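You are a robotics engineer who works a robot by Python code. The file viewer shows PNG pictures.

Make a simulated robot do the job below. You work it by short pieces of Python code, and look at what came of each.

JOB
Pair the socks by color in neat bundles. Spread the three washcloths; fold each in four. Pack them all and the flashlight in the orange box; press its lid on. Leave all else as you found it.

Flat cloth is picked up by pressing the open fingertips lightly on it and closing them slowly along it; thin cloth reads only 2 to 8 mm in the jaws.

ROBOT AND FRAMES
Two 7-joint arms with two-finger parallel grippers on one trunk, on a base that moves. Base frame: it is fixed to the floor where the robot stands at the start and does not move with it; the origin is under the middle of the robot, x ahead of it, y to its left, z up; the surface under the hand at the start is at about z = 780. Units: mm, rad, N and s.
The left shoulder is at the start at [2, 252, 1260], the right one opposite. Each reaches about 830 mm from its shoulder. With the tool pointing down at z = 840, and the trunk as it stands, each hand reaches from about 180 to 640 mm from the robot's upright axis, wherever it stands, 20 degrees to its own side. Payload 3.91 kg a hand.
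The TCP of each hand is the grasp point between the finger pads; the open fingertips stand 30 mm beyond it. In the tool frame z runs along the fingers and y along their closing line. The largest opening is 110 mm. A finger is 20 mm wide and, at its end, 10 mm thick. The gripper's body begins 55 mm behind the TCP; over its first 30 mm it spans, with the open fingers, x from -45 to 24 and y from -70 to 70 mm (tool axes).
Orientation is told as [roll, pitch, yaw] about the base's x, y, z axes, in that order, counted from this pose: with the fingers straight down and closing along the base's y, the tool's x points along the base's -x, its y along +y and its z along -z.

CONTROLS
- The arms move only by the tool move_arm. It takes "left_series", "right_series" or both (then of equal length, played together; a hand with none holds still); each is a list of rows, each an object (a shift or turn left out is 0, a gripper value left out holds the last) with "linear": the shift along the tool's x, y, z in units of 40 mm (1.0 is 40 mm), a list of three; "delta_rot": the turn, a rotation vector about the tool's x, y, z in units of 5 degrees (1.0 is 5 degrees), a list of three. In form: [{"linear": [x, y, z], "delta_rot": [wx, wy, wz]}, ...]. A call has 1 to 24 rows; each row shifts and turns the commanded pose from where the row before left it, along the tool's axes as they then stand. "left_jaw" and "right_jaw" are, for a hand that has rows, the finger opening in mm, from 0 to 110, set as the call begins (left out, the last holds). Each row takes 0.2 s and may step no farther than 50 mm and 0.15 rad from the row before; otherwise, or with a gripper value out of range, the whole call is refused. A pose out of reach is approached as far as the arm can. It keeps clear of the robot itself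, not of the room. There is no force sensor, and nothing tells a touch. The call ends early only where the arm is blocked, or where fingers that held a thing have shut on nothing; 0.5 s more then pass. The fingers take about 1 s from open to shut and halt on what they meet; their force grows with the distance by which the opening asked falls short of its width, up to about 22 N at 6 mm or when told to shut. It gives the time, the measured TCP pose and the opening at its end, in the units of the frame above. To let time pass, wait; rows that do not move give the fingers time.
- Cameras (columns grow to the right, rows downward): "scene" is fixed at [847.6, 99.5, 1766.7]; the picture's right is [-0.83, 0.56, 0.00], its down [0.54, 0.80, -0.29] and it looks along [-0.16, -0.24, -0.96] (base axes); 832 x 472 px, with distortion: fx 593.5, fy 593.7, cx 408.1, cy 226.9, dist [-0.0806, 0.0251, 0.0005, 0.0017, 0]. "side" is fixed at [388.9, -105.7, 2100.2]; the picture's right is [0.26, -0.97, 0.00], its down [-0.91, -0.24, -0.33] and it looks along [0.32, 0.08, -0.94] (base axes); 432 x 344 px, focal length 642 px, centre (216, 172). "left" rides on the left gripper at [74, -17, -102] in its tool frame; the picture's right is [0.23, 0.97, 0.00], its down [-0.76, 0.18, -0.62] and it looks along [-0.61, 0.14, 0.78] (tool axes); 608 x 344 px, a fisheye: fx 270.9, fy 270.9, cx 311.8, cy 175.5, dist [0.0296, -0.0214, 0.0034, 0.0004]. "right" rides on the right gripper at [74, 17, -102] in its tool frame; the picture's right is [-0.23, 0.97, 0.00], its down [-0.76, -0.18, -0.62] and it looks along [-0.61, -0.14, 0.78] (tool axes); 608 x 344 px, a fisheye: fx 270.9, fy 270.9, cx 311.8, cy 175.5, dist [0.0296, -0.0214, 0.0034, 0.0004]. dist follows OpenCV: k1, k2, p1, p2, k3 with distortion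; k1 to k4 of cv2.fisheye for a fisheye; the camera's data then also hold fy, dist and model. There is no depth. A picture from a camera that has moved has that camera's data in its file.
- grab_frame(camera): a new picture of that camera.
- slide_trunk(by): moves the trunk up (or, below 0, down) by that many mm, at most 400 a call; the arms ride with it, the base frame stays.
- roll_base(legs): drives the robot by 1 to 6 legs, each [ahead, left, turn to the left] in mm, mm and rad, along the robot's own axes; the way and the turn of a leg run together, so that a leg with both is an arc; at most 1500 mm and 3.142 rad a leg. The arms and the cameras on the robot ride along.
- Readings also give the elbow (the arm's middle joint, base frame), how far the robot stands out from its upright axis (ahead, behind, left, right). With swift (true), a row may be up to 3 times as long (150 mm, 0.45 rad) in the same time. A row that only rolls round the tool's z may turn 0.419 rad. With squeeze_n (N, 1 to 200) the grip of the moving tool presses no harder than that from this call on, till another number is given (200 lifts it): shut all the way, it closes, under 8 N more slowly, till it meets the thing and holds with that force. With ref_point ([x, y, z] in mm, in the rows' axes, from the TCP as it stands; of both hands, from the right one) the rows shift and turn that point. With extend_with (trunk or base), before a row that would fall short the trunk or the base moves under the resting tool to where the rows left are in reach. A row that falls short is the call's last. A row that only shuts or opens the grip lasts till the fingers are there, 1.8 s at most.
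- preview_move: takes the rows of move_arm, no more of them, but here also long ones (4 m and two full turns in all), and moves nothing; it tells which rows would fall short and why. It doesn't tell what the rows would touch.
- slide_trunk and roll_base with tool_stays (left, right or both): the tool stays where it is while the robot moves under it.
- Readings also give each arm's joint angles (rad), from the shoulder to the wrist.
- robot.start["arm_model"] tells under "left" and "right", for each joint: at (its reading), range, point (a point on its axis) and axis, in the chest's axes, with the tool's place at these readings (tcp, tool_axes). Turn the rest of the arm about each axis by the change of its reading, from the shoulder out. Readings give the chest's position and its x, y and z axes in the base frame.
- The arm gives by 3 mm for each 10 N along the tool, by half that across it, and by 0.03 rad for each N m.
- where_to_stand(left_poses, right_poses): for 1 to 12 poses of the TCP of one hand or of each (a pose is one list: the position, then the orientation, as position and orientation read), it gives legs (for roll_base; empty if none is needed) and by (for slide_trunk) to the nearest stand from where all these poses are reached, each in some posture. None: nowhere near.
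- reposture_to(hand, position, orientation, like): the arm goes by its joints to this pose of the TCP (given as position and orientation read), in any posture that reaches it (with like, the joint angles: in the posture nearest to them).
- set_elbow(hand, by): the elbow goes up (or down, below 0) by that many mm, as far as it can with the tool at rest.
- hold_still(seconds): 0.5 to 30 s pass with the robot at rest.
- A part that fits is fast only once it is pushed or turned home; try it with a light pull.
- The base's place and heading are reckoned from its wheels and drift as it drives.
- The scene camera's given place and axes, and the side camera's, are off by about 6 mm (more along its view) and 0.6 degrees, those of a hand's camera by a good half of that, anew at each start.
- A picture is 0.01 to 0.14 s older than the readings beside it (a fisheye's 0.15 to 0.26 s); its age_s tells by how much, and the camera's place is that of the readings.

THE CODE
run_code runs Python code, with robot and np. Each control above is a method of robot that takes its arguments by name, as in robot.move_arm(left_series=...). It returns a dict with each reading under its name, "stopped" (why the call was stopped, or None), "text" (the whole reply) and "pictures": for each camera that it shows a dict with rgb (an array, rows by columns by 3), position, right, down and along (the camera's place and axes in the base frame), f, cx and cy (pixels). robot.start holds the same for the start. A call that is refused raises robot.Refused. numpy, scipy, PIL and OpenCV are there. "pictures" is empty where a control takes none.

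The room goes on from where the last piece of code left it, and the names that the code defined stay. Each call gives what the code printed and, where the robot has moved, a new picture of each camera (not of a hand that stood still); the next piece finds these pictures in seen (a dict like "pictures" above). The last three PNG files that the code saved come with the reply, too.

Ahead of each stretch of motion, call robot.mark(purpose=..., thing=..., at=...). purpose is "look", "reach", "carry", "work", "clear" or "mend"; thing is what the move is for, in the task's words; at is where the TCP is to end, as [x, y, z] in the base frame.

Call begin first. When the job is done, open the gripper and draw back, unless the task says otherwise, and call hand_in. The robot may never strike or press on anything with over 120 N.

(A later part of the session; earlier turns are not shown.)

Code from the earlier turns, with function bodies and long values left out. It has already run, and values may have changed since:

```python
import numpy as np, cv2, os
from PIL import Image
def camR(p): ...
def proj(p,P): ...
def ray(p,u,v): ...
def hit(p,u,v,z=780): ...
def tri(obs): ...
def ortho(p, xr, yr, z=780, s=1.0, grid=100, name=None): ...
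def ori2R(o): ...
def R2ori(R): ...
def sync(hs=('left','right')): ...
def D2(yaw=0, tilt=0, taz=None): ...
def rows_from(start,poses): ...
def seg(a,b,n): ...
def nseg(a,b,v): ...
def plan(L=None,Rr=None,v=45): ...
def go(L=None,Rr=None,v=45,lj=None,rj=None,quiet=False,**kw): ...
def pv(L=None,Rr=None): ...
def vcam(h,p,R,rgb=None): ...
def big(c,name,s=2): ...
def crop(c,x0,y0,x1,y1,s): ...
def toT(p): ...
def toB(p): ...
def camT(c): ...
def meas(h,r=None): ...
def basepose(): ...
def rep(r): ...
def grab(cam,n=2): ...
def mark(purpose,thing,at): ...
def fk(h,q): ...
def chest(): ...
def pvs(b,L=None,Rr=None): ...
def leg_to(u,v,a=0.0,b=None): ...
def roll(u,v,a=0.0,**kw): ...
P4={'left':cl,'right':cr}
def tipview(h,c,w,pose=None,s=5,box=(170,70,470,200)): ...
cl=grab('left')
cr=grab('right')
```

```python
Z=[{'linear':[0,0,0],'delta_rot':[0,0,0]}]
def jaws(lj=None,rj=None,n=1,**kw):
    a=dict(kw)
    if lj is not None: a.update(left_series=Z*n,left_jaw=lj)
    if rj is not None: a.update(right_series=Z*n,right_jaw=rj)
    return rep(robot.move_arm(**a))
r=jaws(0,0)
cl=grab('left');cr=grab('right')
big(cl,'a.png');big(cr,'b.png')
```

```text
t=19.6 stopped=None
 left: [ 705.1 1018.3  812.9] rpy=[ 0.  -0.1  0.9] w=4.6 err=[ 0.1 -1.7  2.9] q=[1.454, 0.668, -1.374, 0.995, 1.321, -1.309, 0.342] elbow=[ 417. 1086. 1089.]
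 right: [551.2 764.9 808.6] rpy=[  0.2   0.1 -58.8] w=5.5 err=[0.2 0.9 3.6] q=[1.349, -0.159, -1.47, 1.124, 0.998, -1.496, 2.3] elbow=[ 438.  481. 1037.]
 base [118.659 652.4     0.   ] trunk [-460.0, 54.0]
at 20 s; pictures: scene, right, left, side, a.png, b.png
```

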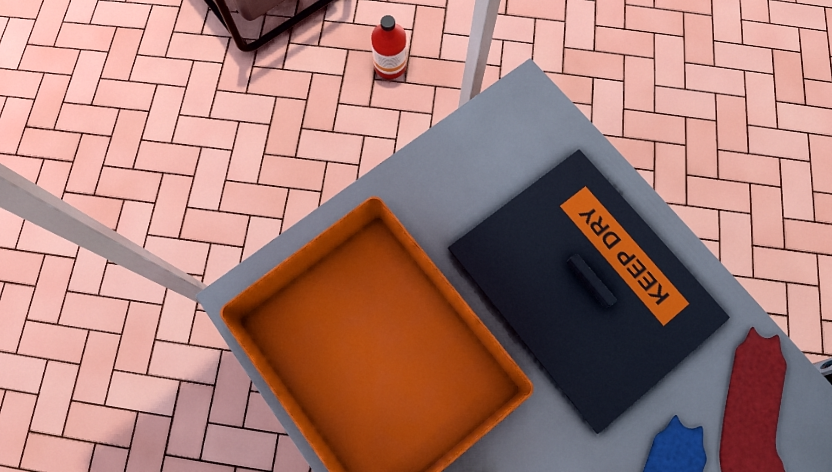

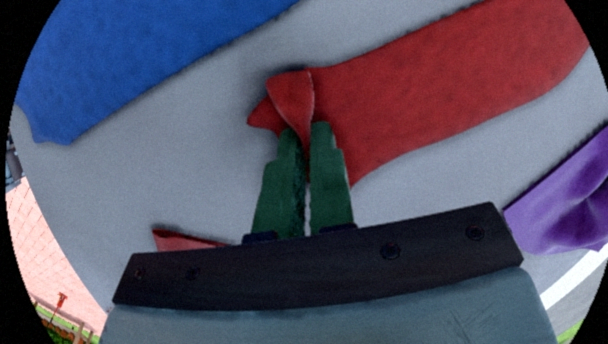

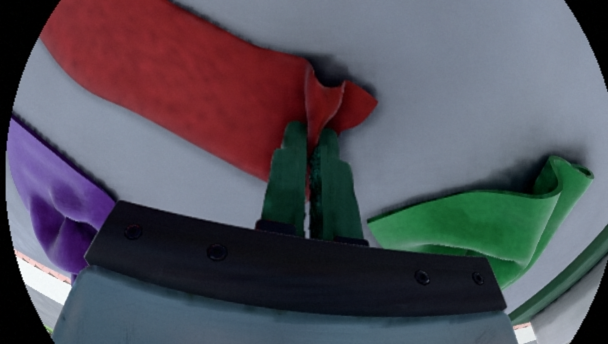

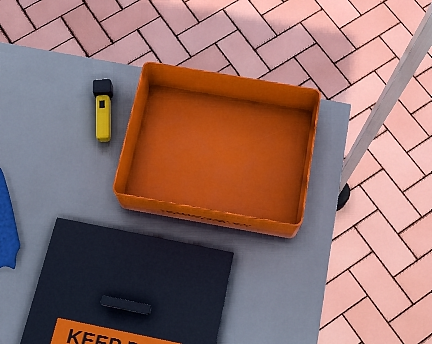

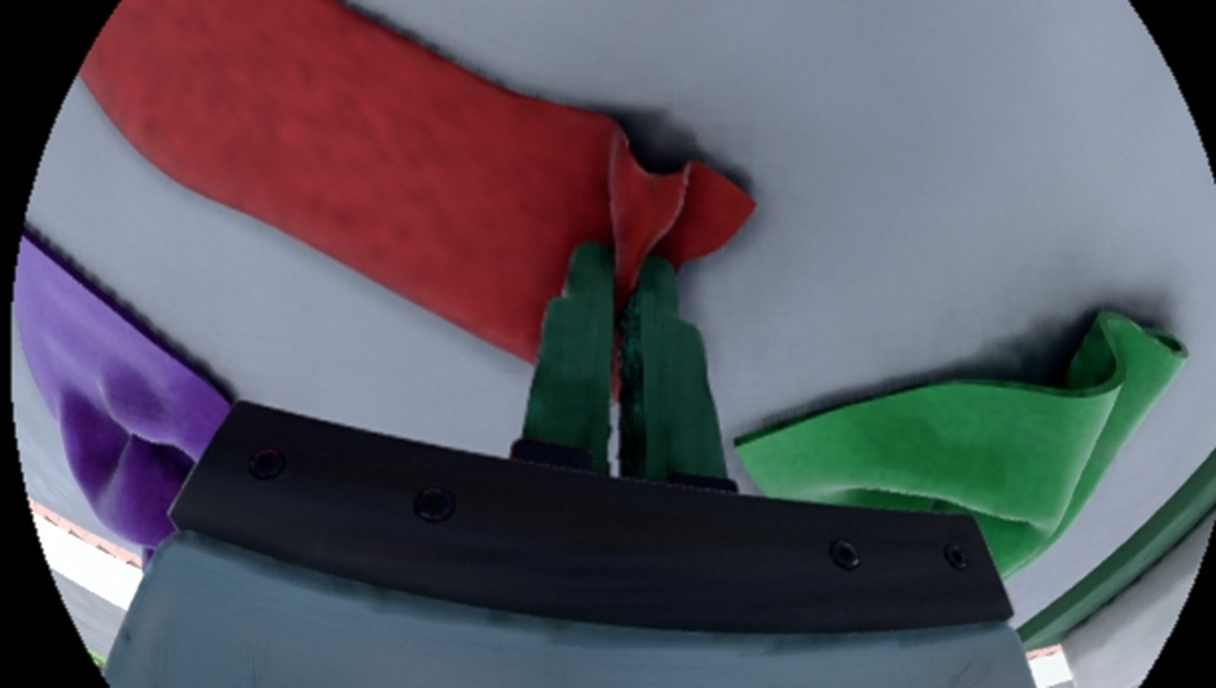

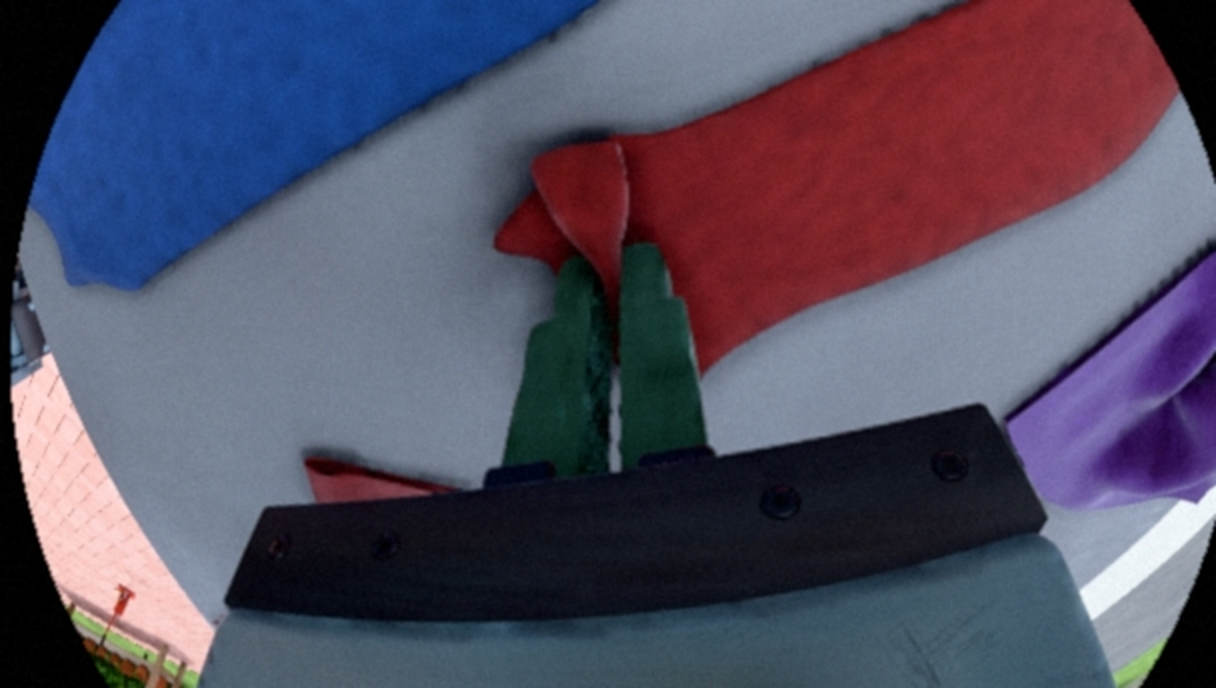

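```python
mark('carry','red sock',[545,575,925])
r=go(L=[([698,1008,850],None),([660,930,940],None),([535,575,925],D2(-2))],
     Rr=[([558,776,846],None),([520,697,936],None),([413,338,921],D2(-55))],v=[20,35,40])
cl=grab('left');cr=grab('right')
ortho(cl,(350,750),(300,800),z=783,s=2,grid=50,name='a.png');ortho(cr,(250,650),(200,700),z=783,s=2,grid=50,name='b.png');
```

```text
t=24.0 stopped=None
 left: [535.1 574.3 924.5] rpy=[ 0.1 -0.  -1.7] w=4.6 err=[ 0.1 -0.7 -0.5] q=[1.585, 0.016, -1.475, 1.52, 1.248, -1.644, 1.452] elbow=[ 479.  877. 1102.]
 right: [413.  337.6 921.4] rpy=[ -0.1  -0.  -55. ] w=5.3 err=[ 0.  -0.4  0.4] q=[1.22, 1.344, -1.211, 2.443, 1.243, -1.487, 2.044] elbow=[ 245.   81. 1147.]
 base [118.56  652.405   0.   ] trunk [-460.0, 54.0]
at 24 s; pictures: scene, right, left, side, a.png, b.png
```

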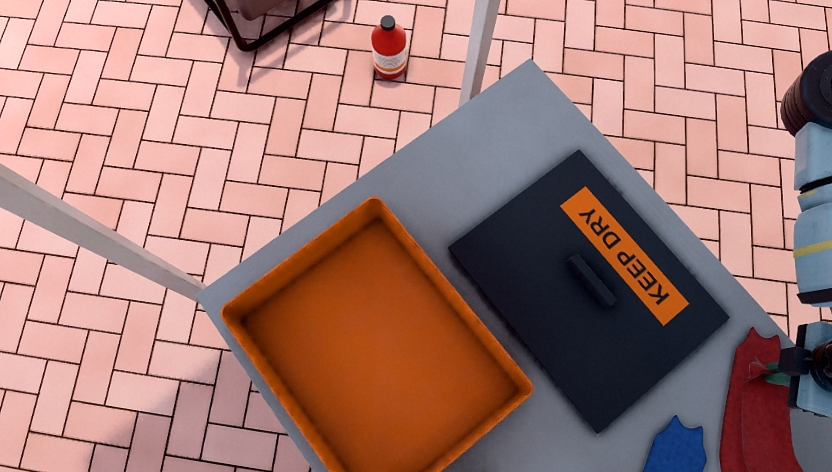

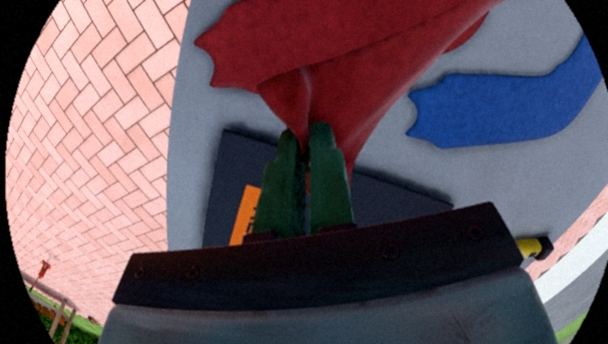

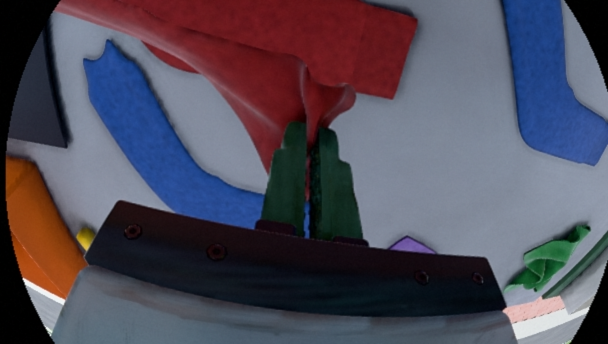

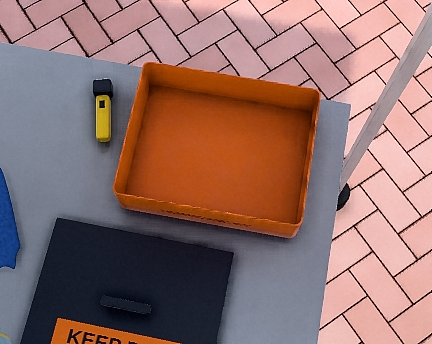

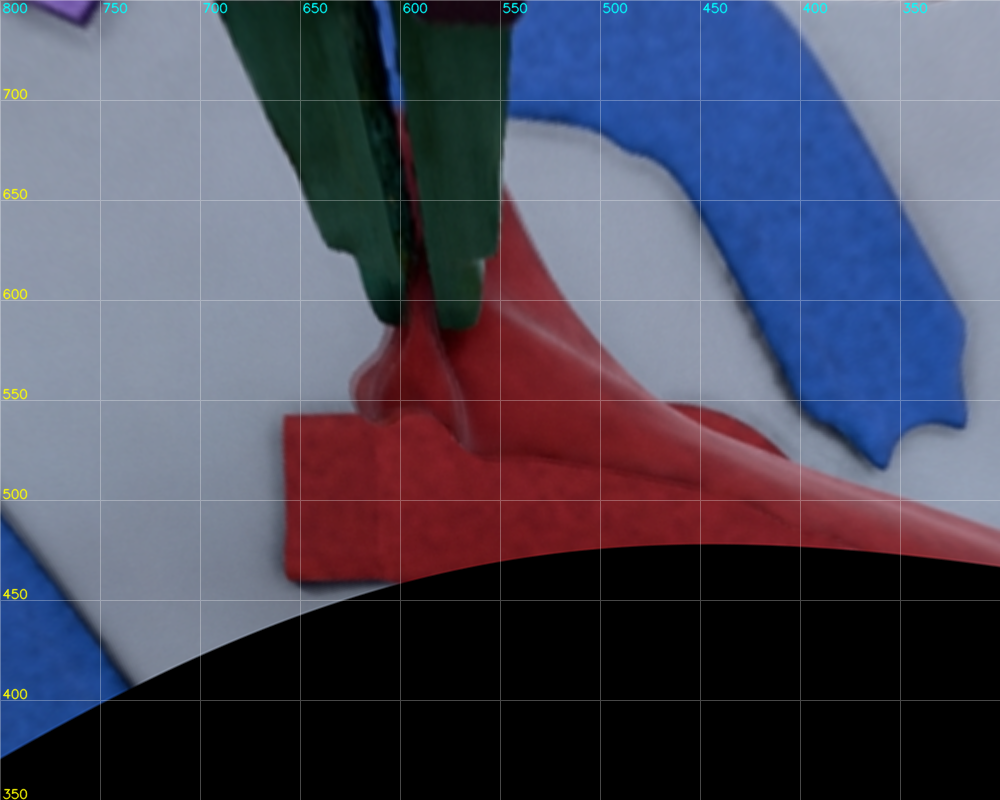

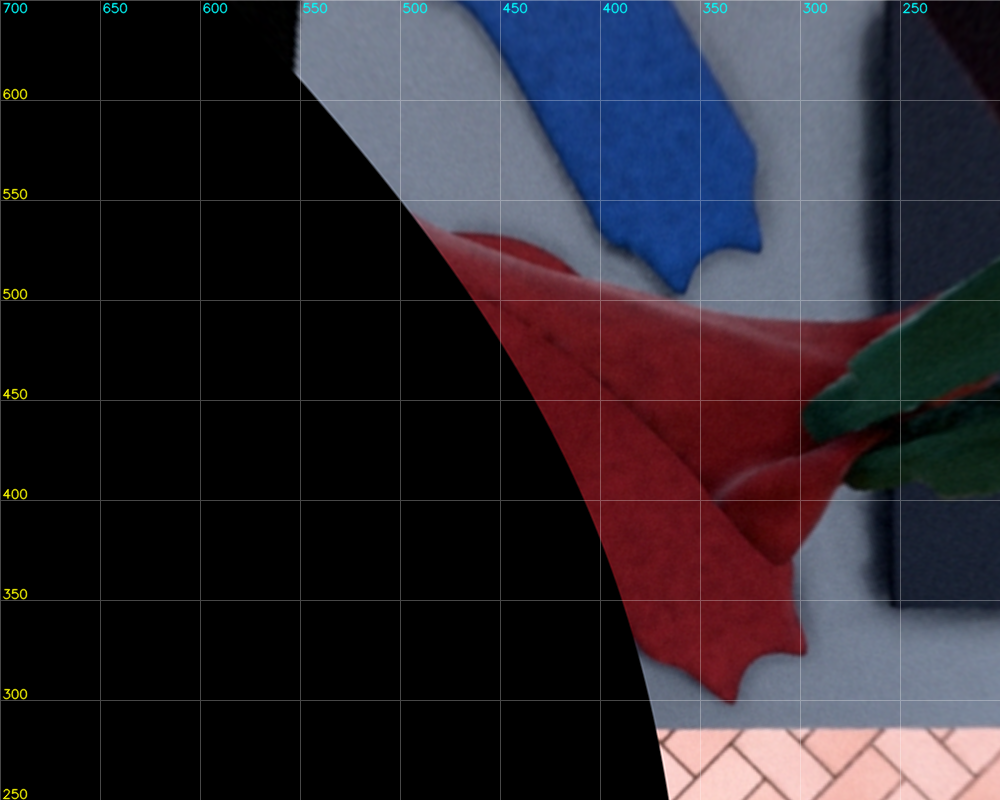

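```python
mark('carry','red sock',[498,588,817])
hv=np.array([60,111,0.]); dz=np.array([0,0,2.])
mids=[[512,441,930],[498,448,905],[474,459,873],[452,470,842],[439,476,822],[439,476,815]]
r=go(L=[(np.array(m)+hv+dz,D2(-2)) for m in mids],Rr=[(np.array(m)-hv-dz,D2(-54)) for m in mids],v=[25,20,20,20,15,7])
cl=grab('left');cr=grab('right')
ortho(cl,(350,650),(350,750),z=785,s=2.5,grid=50,name='a.png');ortho(cr,(250,600),(250,600),z=785,s=2.5,grid=50,name='b.png');
```

```text
t=27.2 stopped=None
 left: [498.8 587.5 817.1] rpy=[ 0.1  0.  -2.2] w=4.6 err=[-0.2  0.5  0.1] q=[1.408, 0.054, -1.614, 1.534, 1.082, -1.491, 1.477] elbow=[ 455.  890. 1046.]
 right: [379.  364.8 813.5] rpy=[ -0.    0.1 -54.1] w=5.0 err=[-0.  -0.2  0.5] q=[1.011, 1.211, -1.407, 2.361, 0.867, -1.33, 2.154] elbow=[ 254.   98. 1095.]
 base [118.659 652.4     0.   ] trunk [-460.0, 54.0]
at 27 s; pictures: scene, right, left, side, a.png, b.png
```

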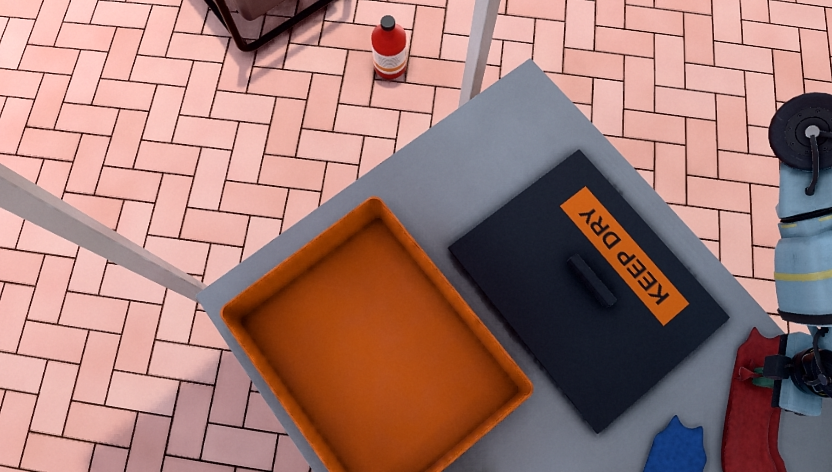

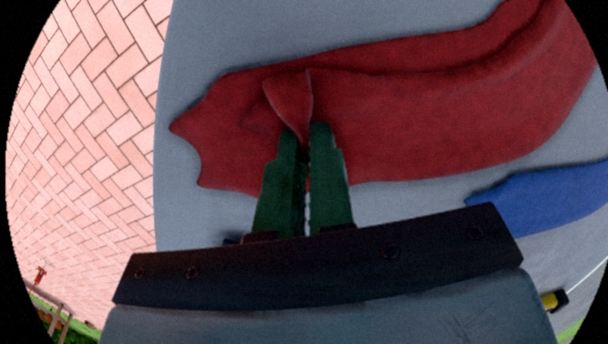

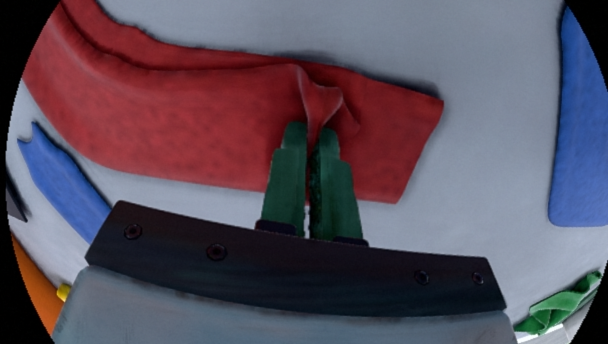

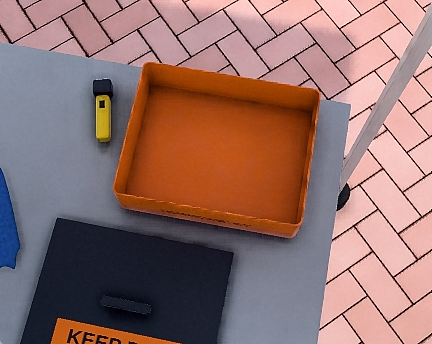

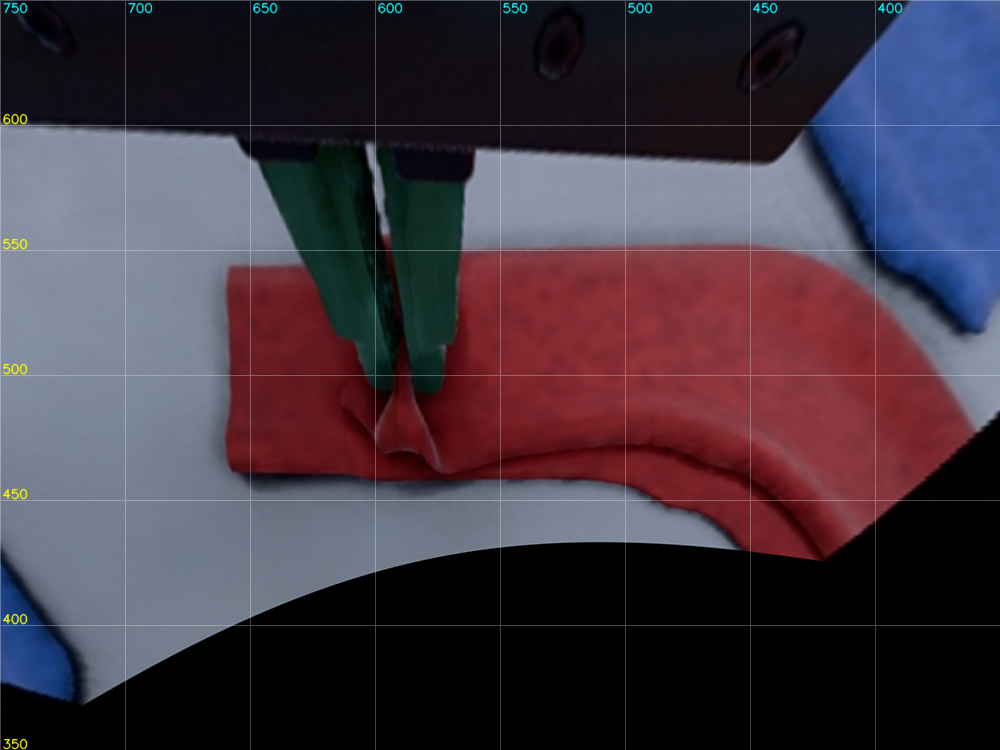

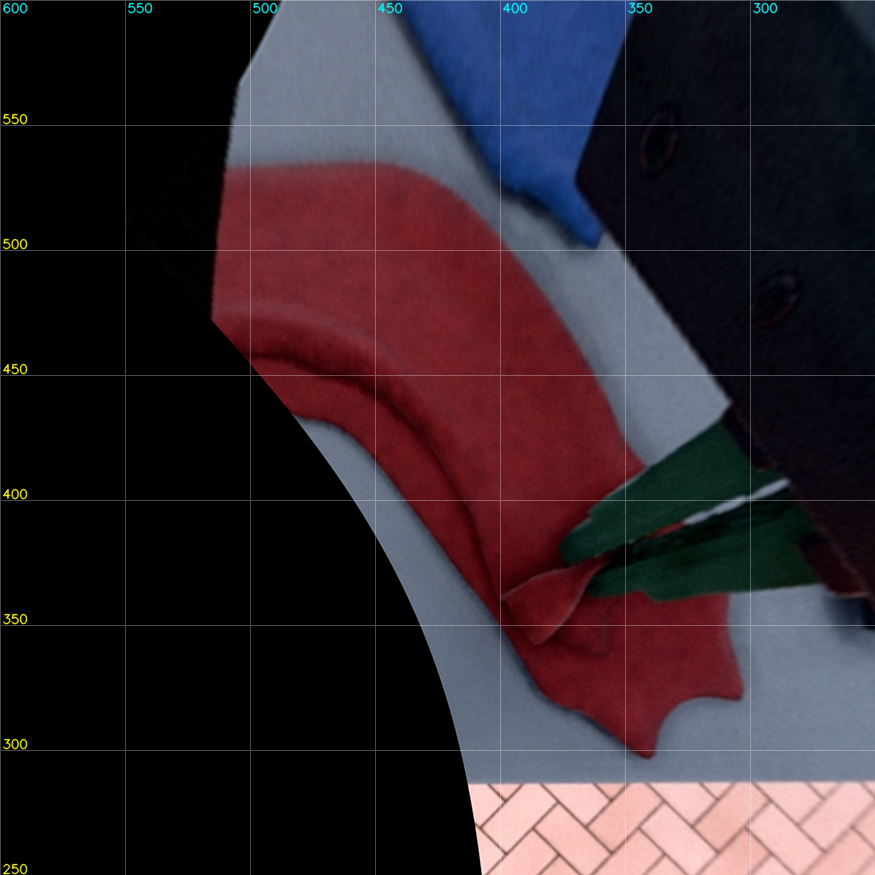

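```python
mark('clear','red sock',[499,615,870])
r=go(L=[([499,604,815],None),([499,615,815],None),([499,616,815.5],None),([499,616,870],None)],
     Rr=[([365,355,811.5],None),([357,349,811.5],None),([356,348,812],None),([356,348,866],None)],v=[20,14,5,28],lj=60,rj=60)
cl=grab('left');cr=grab('right')
ortho(cl,(350,650),(350,750),z=785,s=2.5,grid=50,name='a.png');ortho(cr,(250,600),(250,600),z=785,s=2.5,grid=50,name='b.png');
```

```text
t=28.7 stopped=None
 left: [499.2 617.  869.1] rpy=[ 0.1 -0.1 -2.1] w=60.0 err=[ 0.2  1.  -0.9] q=[1.487, 0.154, -1.56, 1.71, 1.155, -1.576, 1.522] elbow=[ 467.  923. 1070.]
 right: [357.1 346.8 857.9] rpy=[ -0.    0.1 -54.3] w=60.2 err=[ 1.1 -1.2 -8.1] q=[1.035, 1.36, -1.36, 2.51, 0.944, -1.346, 2.147] elbow=[ 228.   80. 1133.]
 base [118.659 652.4     0.   ] trunk [-460.0, 54.0]
at 29 s; pictures: scene, right, left, side, a.png, b.png
```

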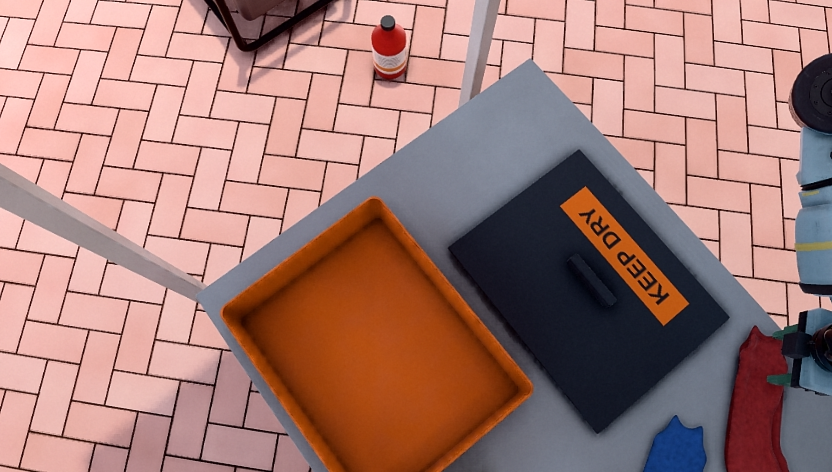

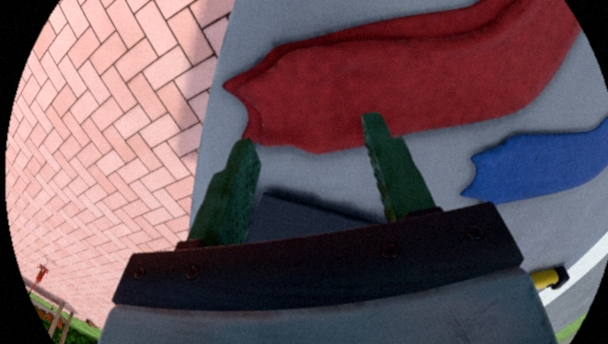

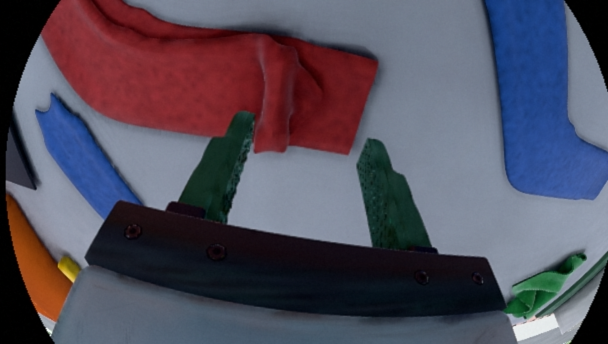

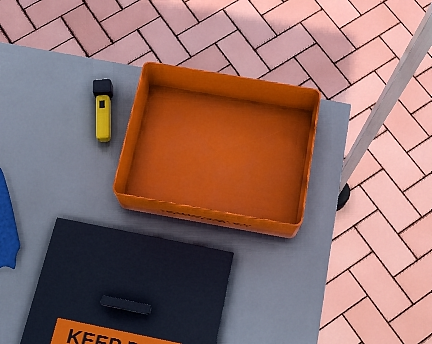

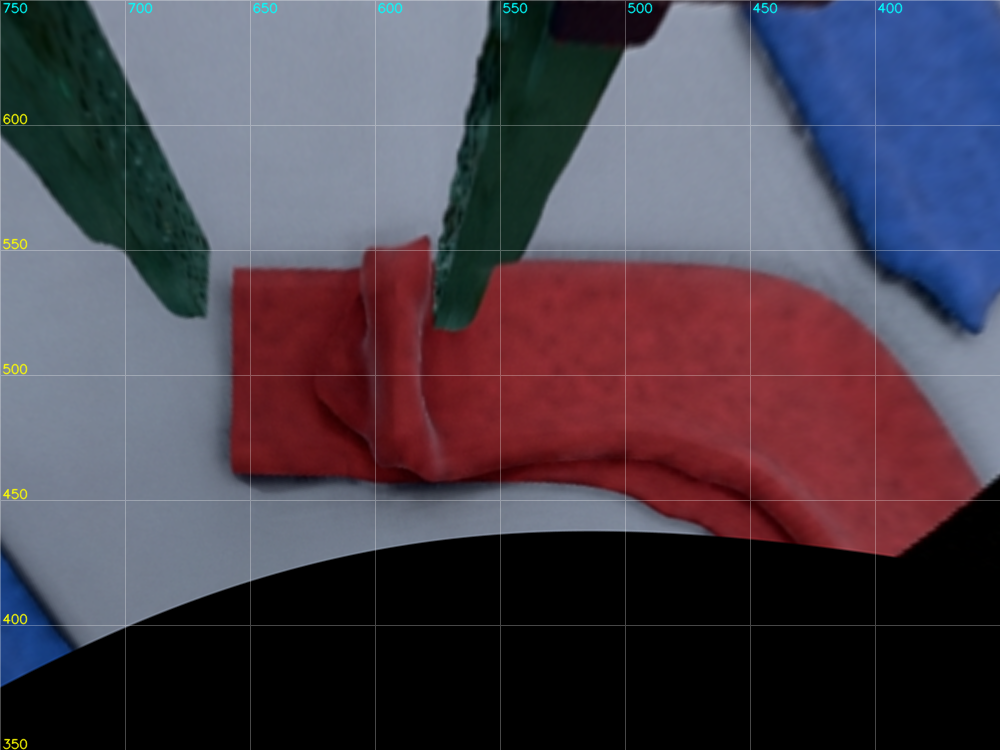

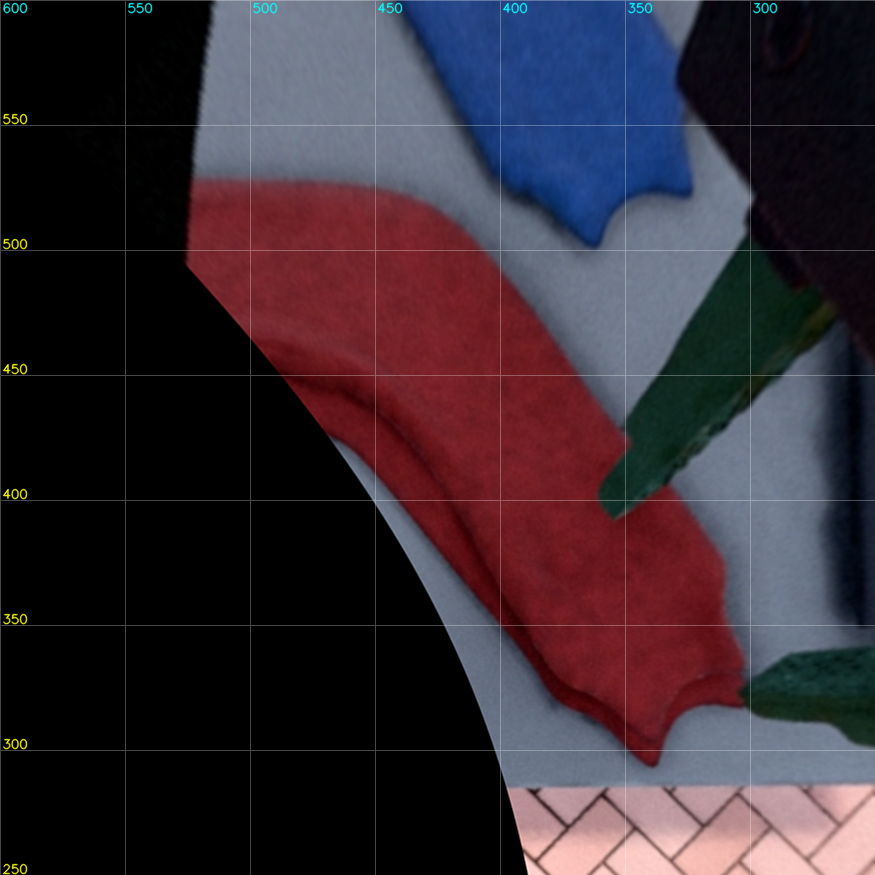

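```python
sync(['right'])
print('left fold red'); pv(L=[([498,630,815],D2(-2)),([498,560,910],D2(-10)),([470,450,960],D2(-28)),([410,385,900],D2(-45)),([360,345,830],D2(-53))])
print('right fold red'); pv(Rr=[([440,450,880],D2(-30)),([492,630,860],D2(-2)),([492,630,812],D2(-2)),([492,560,910],D2(-10)),([470,450,960],D2(-28)),([410,385,900],D2(-45)),([355,345,826],D2(-53))])
print('blue place, no roll'); pv(L=[([740,590,817],D2(3))],Rr=[([585,390,813],D2(-58))])
print('blue fold with right, no roll'); pv(Rr=[([585,390,860],D2(-58)),([735,630,860],D2(3)),([735,630,812],D2(3)),([720,450,950],D2(-30)),([560,370,826],D2(-58))])
big(P4['right'],'a.png',2.5)
```

```text
left fold red
left hand would fall short: row 3, 4, 5 (row 3: the arm would meet the robot's body; short by 14.0 mm and 0.035 rad; no clear posture reaches the last pose from here; it does with the base -141.0 mm ahead and -141.0 to the left; with extend_with the robot looks for a place from which the rows are in reach)
right fold red
right hand would fall short: row 2, 3, 4, 5 (row 2: the arm would meet the other arm; short by 94.0 mm and 0.244 rad; another posture of the arm reaches the last pose; with extend_with the robot looks for a place from which the rows are in reach)
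blue place, no roll
left hand would fall short: row 1 (row 1: the arm is stretched; short by 51.0 mm and 0.017 rad; the last pose is in reach with the trunk moved by -150.0 mm; with extend_with the robot looks for a place from which the rows are in reach)
blue fold with right, no roll
right hand would fall short: row 3 (row 3: the arm is stretched; short by 24.0 mm and 0.0 rad; another posture of the arm reaches the last pose; with extend_with the robot looks for a place from which the rows are in reach)
at 29 s; pictures: scene, side, a.png
```

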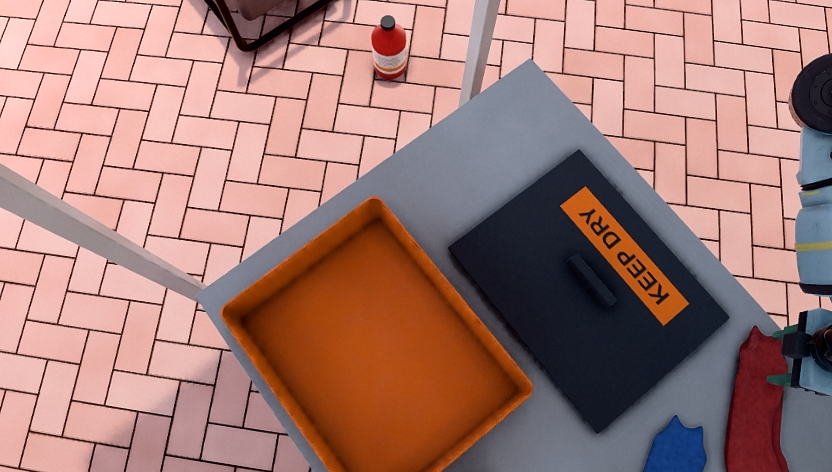

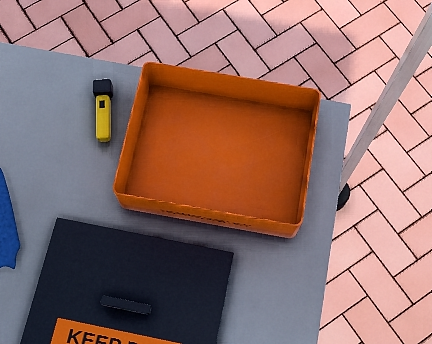

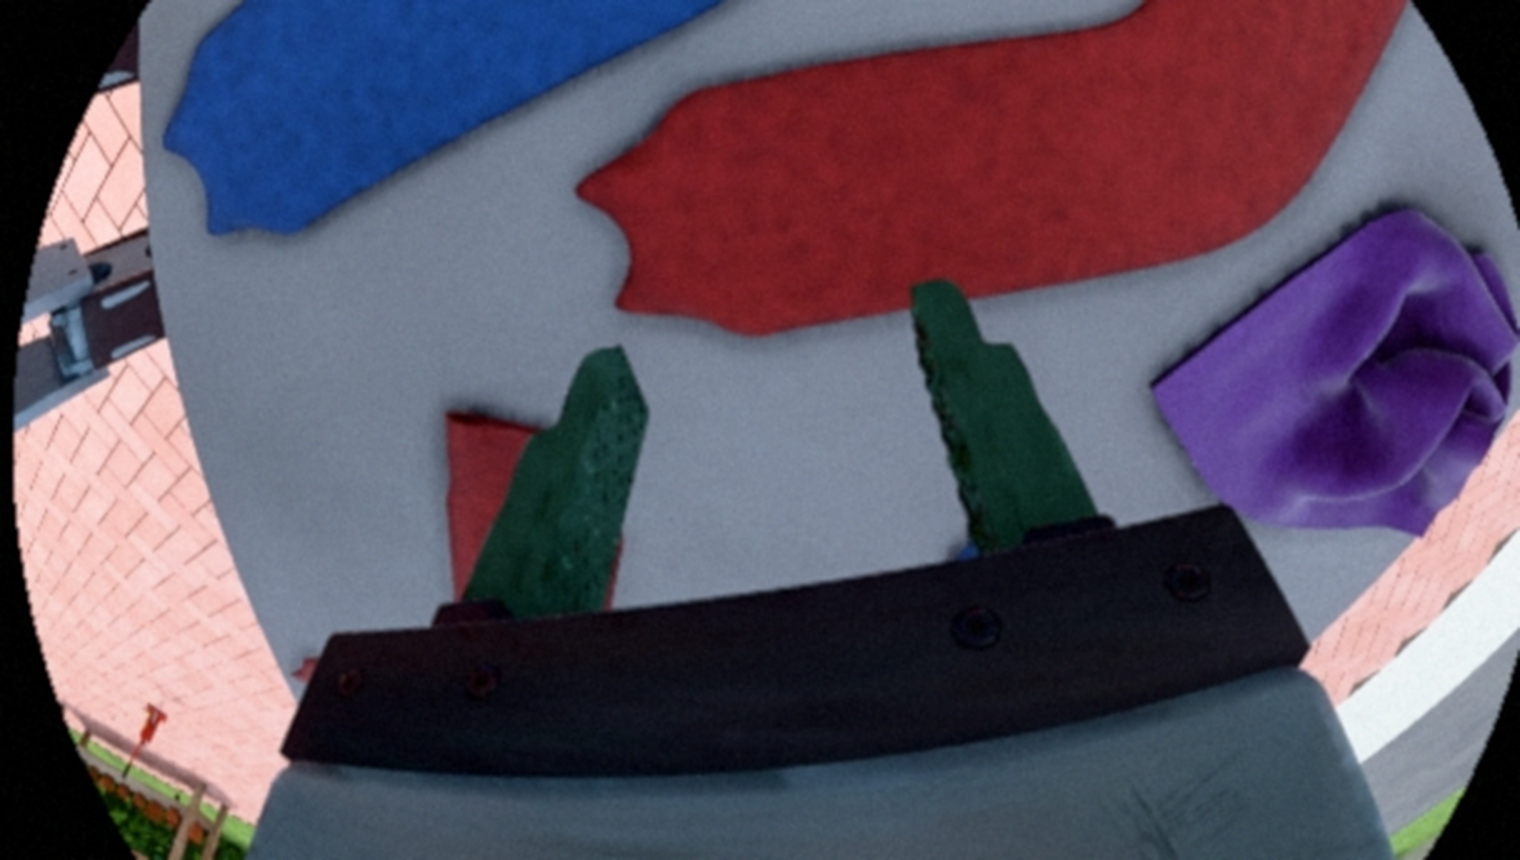

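```python
mark('work','red sock',[499,590,812])
r=go(L=[([499,590,845],None),([499,590,820],None),([499,590,811.5],None)],v=[20,15,5],lj=36)
cl=grab('left'); big(cl,'a.png')
```

```text
t=30.2 stopped=None
 left: [498.7 590.1 814. ] rpy=[ 0.1 -0.1 -2.2] w=35.8 err=[-0.3  0.1  2.5] q=[1.401, 0.059, -1.614, 1.536, 1.073, -1.489, 1.473] elbow=[ 455.  893. 1044.]
 right: [356.9 347.6 858.6] rpy=[  0.    0.  -54.1] w=60.2 err=[-0.3  0.8  0.7] q=[1.035, 1.358, -1.36, 2.51, 0.944, -1.349, 2.147] elbow=[ 228.   80. 1133.]
 base [118.659 652.4     0.   ] trunk [-460.0, 54.0]
at 30 s; pictures: scene, left, side, a.png
```

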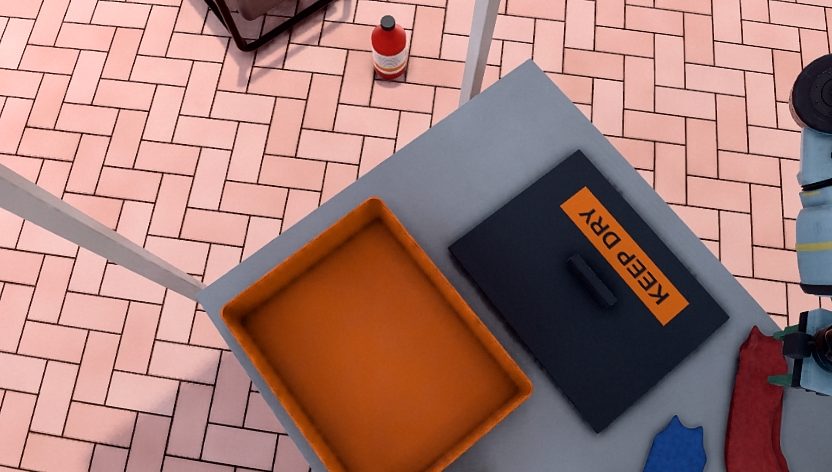

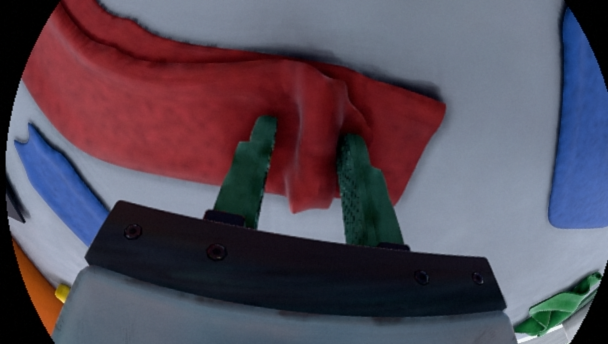

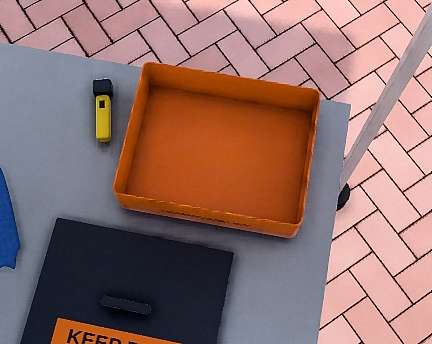

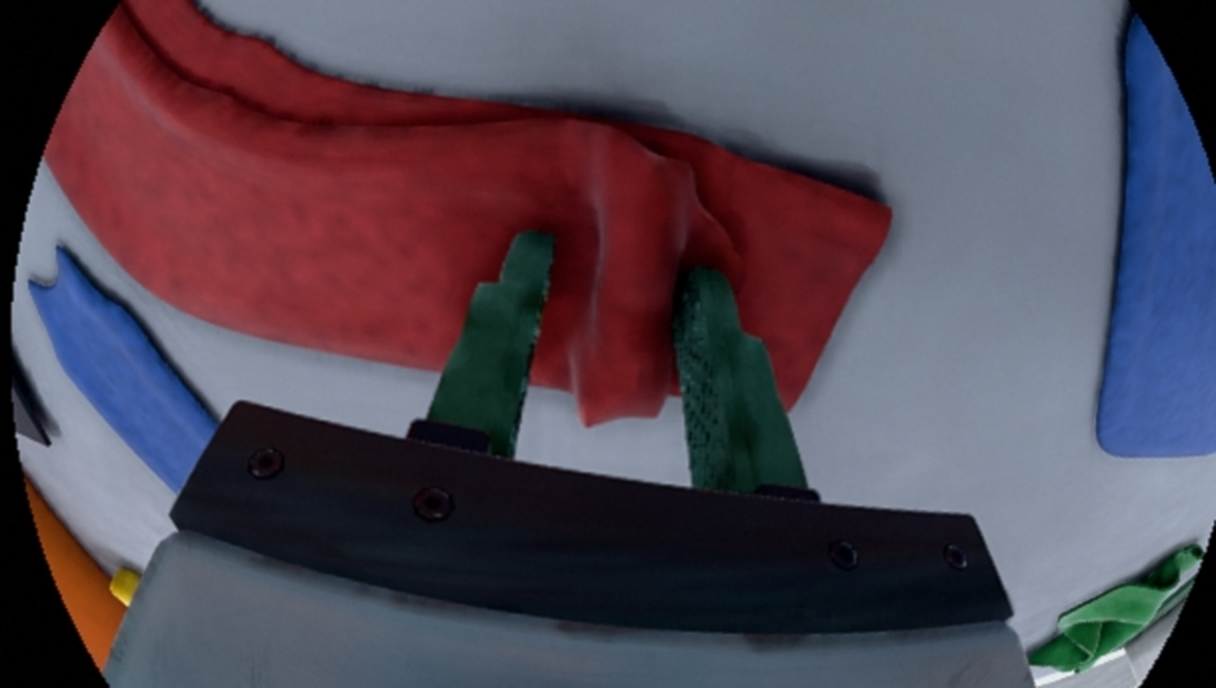

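```python
r=go(L=[([499,609,812],None),([499,609,812.2],None),([499,612,850],None)],v=[19,5,20],lj=74,quiet=True)
mark('reach','red socks',[490,636,870])
r=go(L=[([497,860,900],D2(-2)),([493,1030,900],D2(-2))],Rr=[([420,440,870],D2(-32)),([490,636,870],D2(-2))],lj=50,rj=54)
cl=grab('left');cr=grab('right')
ortho(cl,(350,650),(800,1200),z=783,s=2.5,grid=50,name='a.png');ortho(cr,(350,650),(350,750),z=785,s=2.5,grid=50,name='b.png');
```

```text
t=34.4 stopped=None
 left: [ 492.7 1030.2  899.9] rpy=[ 0.   0.1 -2.1] w=49.9 err=[-0.3  0.2 -0.1] q=[1.473, 1.339, -1.464, 2.094, 1.33, -1.354, 0.744] elbow=[ 260. 1220. 1163.]
 right: [489.6 636.9 869.6] rpy=[ 0.   0.1 -1.9] w=54.2 err=[-0.4  0.9 -0.4] q=[1.379, 0.288, -1.452, 1.859, 1.08, -1.67, 1.545] elbow=[ 446.  332. 1043.]
 base [118.654 652.3     0.   ] trunk [-460.0, 54.0]
at 34 s; pictures: scene, right, left, side, a.png, b.png
```

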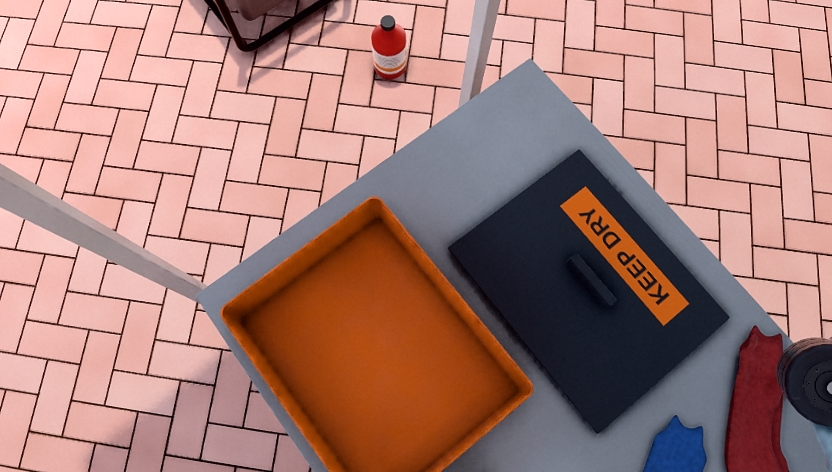

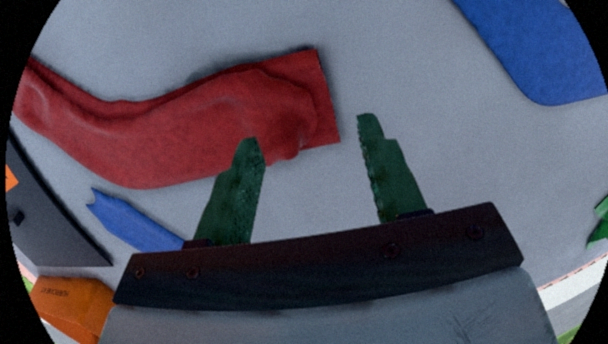

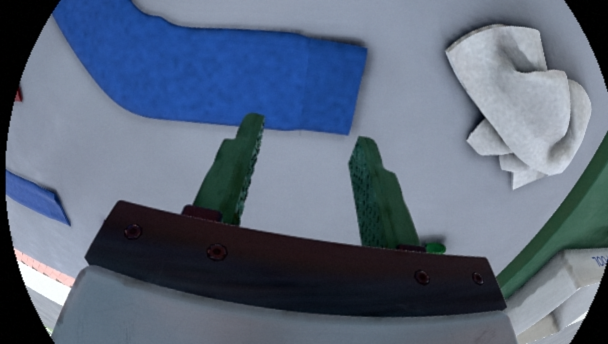

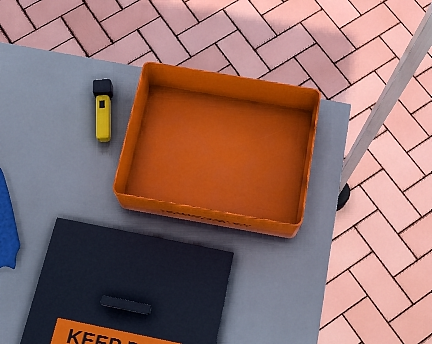

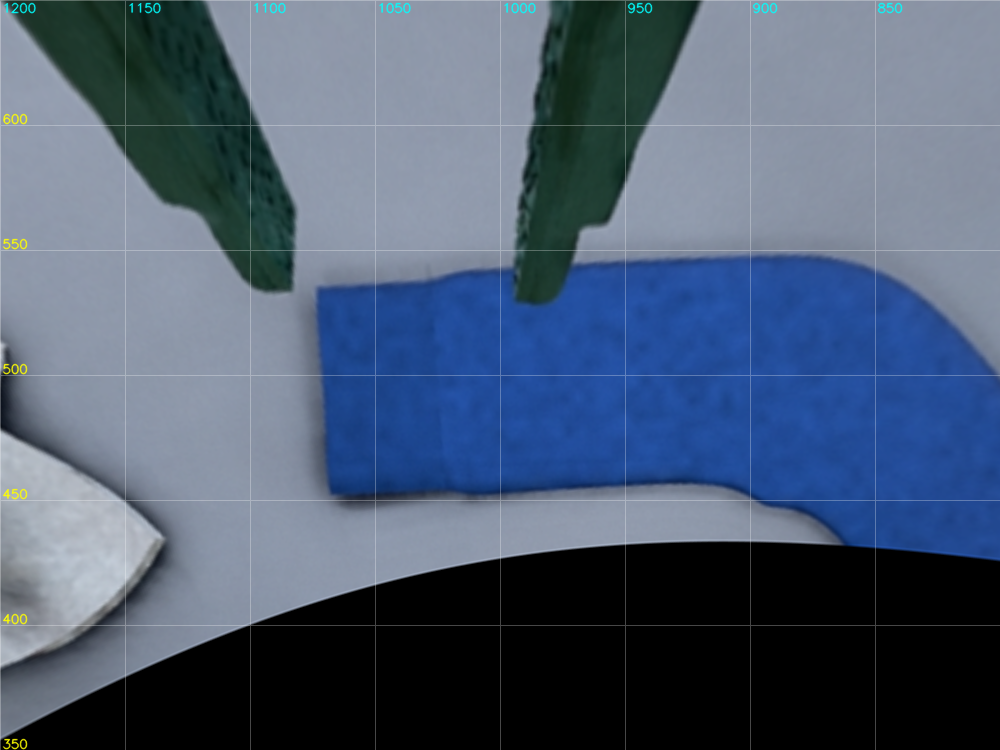

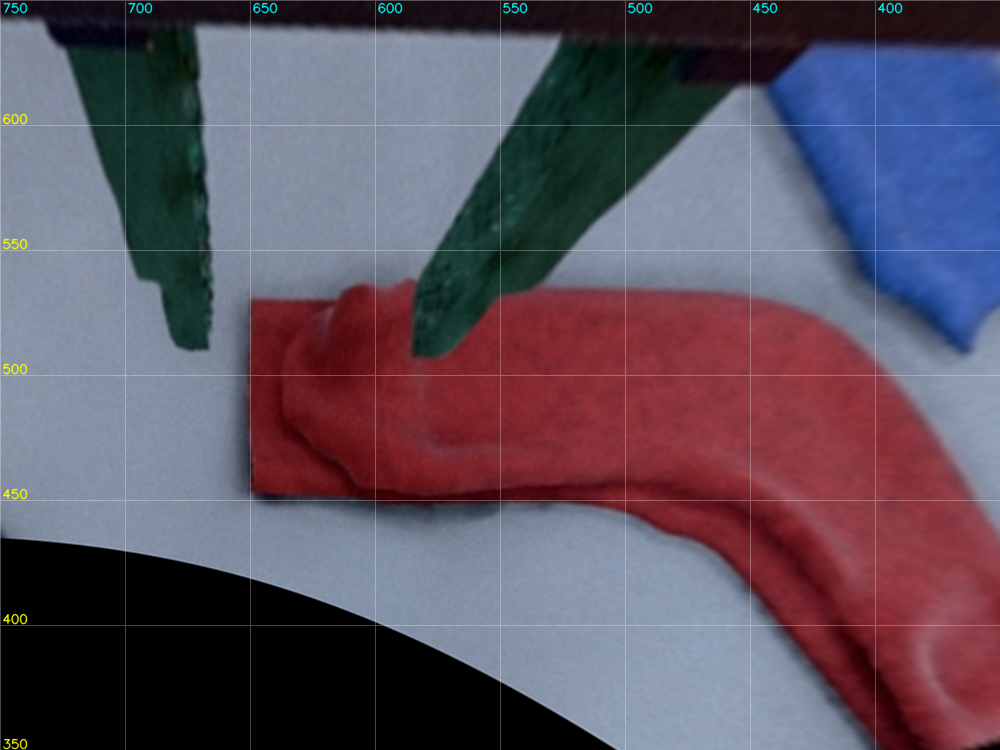

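```python
def gam(im,g=0.7): return np.clip((im/255.)**g*255,0,255).astype(np.uint8)
cs=grab('scene',3)
Image.fromarray(gam(crop(cs,640,300,832,472,5))).save('a.png')
Image.fromarray(gam(crop(cr,0,20,400,230,3.5))).save('b.png')
```

```text
at 34 s; pictures: a.png, b.png
```

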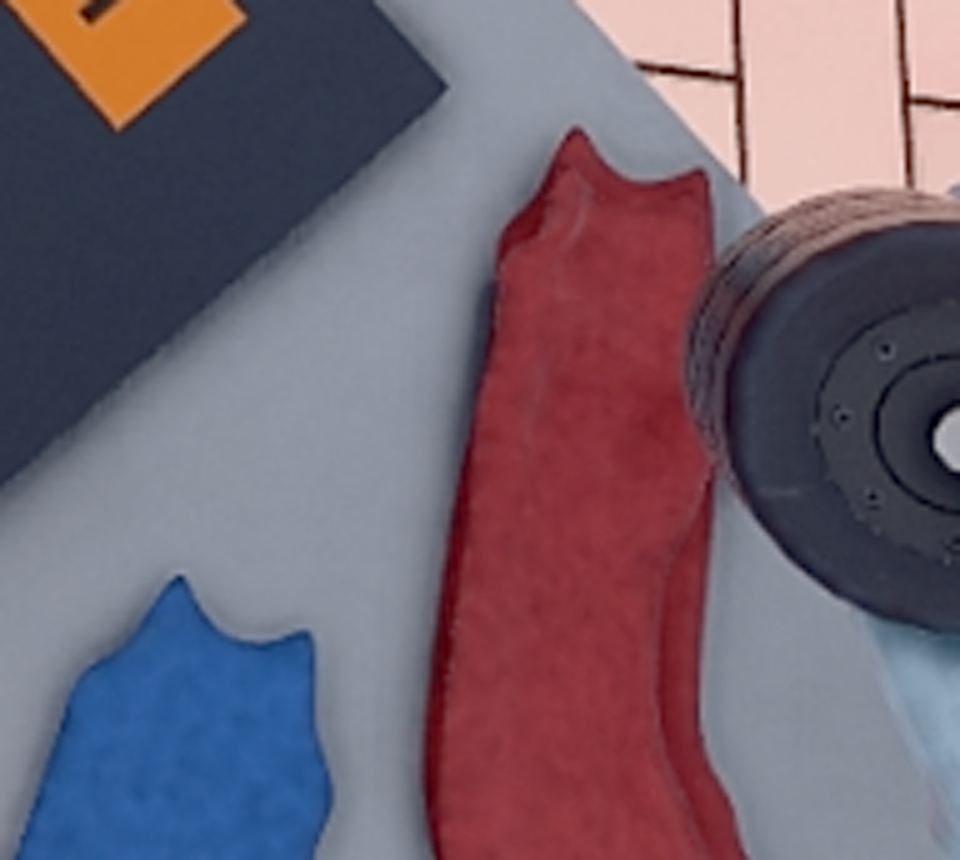

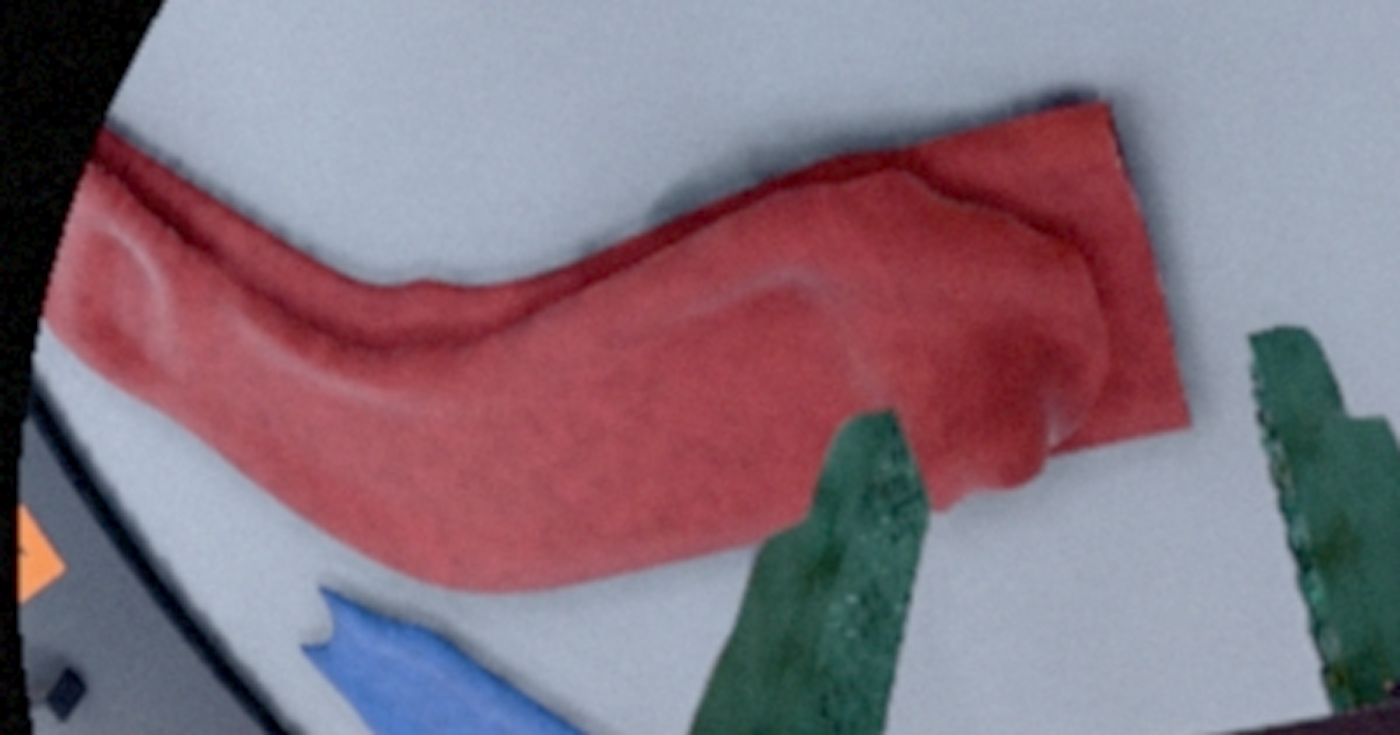

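```python
Rg=D2(-1,1.5,-90)
r=go(Rr=[([490,616,822],Rg),([490,616,807],None)],v=[25,7])
cr=grab('right'); big(cr,'a.png')
```

```text
t=36.0 stopped=None
 left: [ 492.2 1030.6  899.7] rpy=[ 0.   0.1 -2.1] w=49.9 err=[-0.8  0.6 -0.3] q=[1.473, 1.337, -1.466, 2.093, 1.328, -1.354, 0.745] elbow=[ 261. 1220. 1163.]
 right: [489.5 617.3 810.8] rpy=[-1.7  0.  -0.9] w=54.2 err=[-0.5  1.3  3.8] q=[1.314, 0.323, -1.534, 1.789, 0.993, -1.573, 1.475] elbow=[ 431.  321. 1025.]
 base [118.659 652.4     0.   ] trunk [-460.0, 54.0]
at 36 s; pictures: scene, right, side, a.png
```

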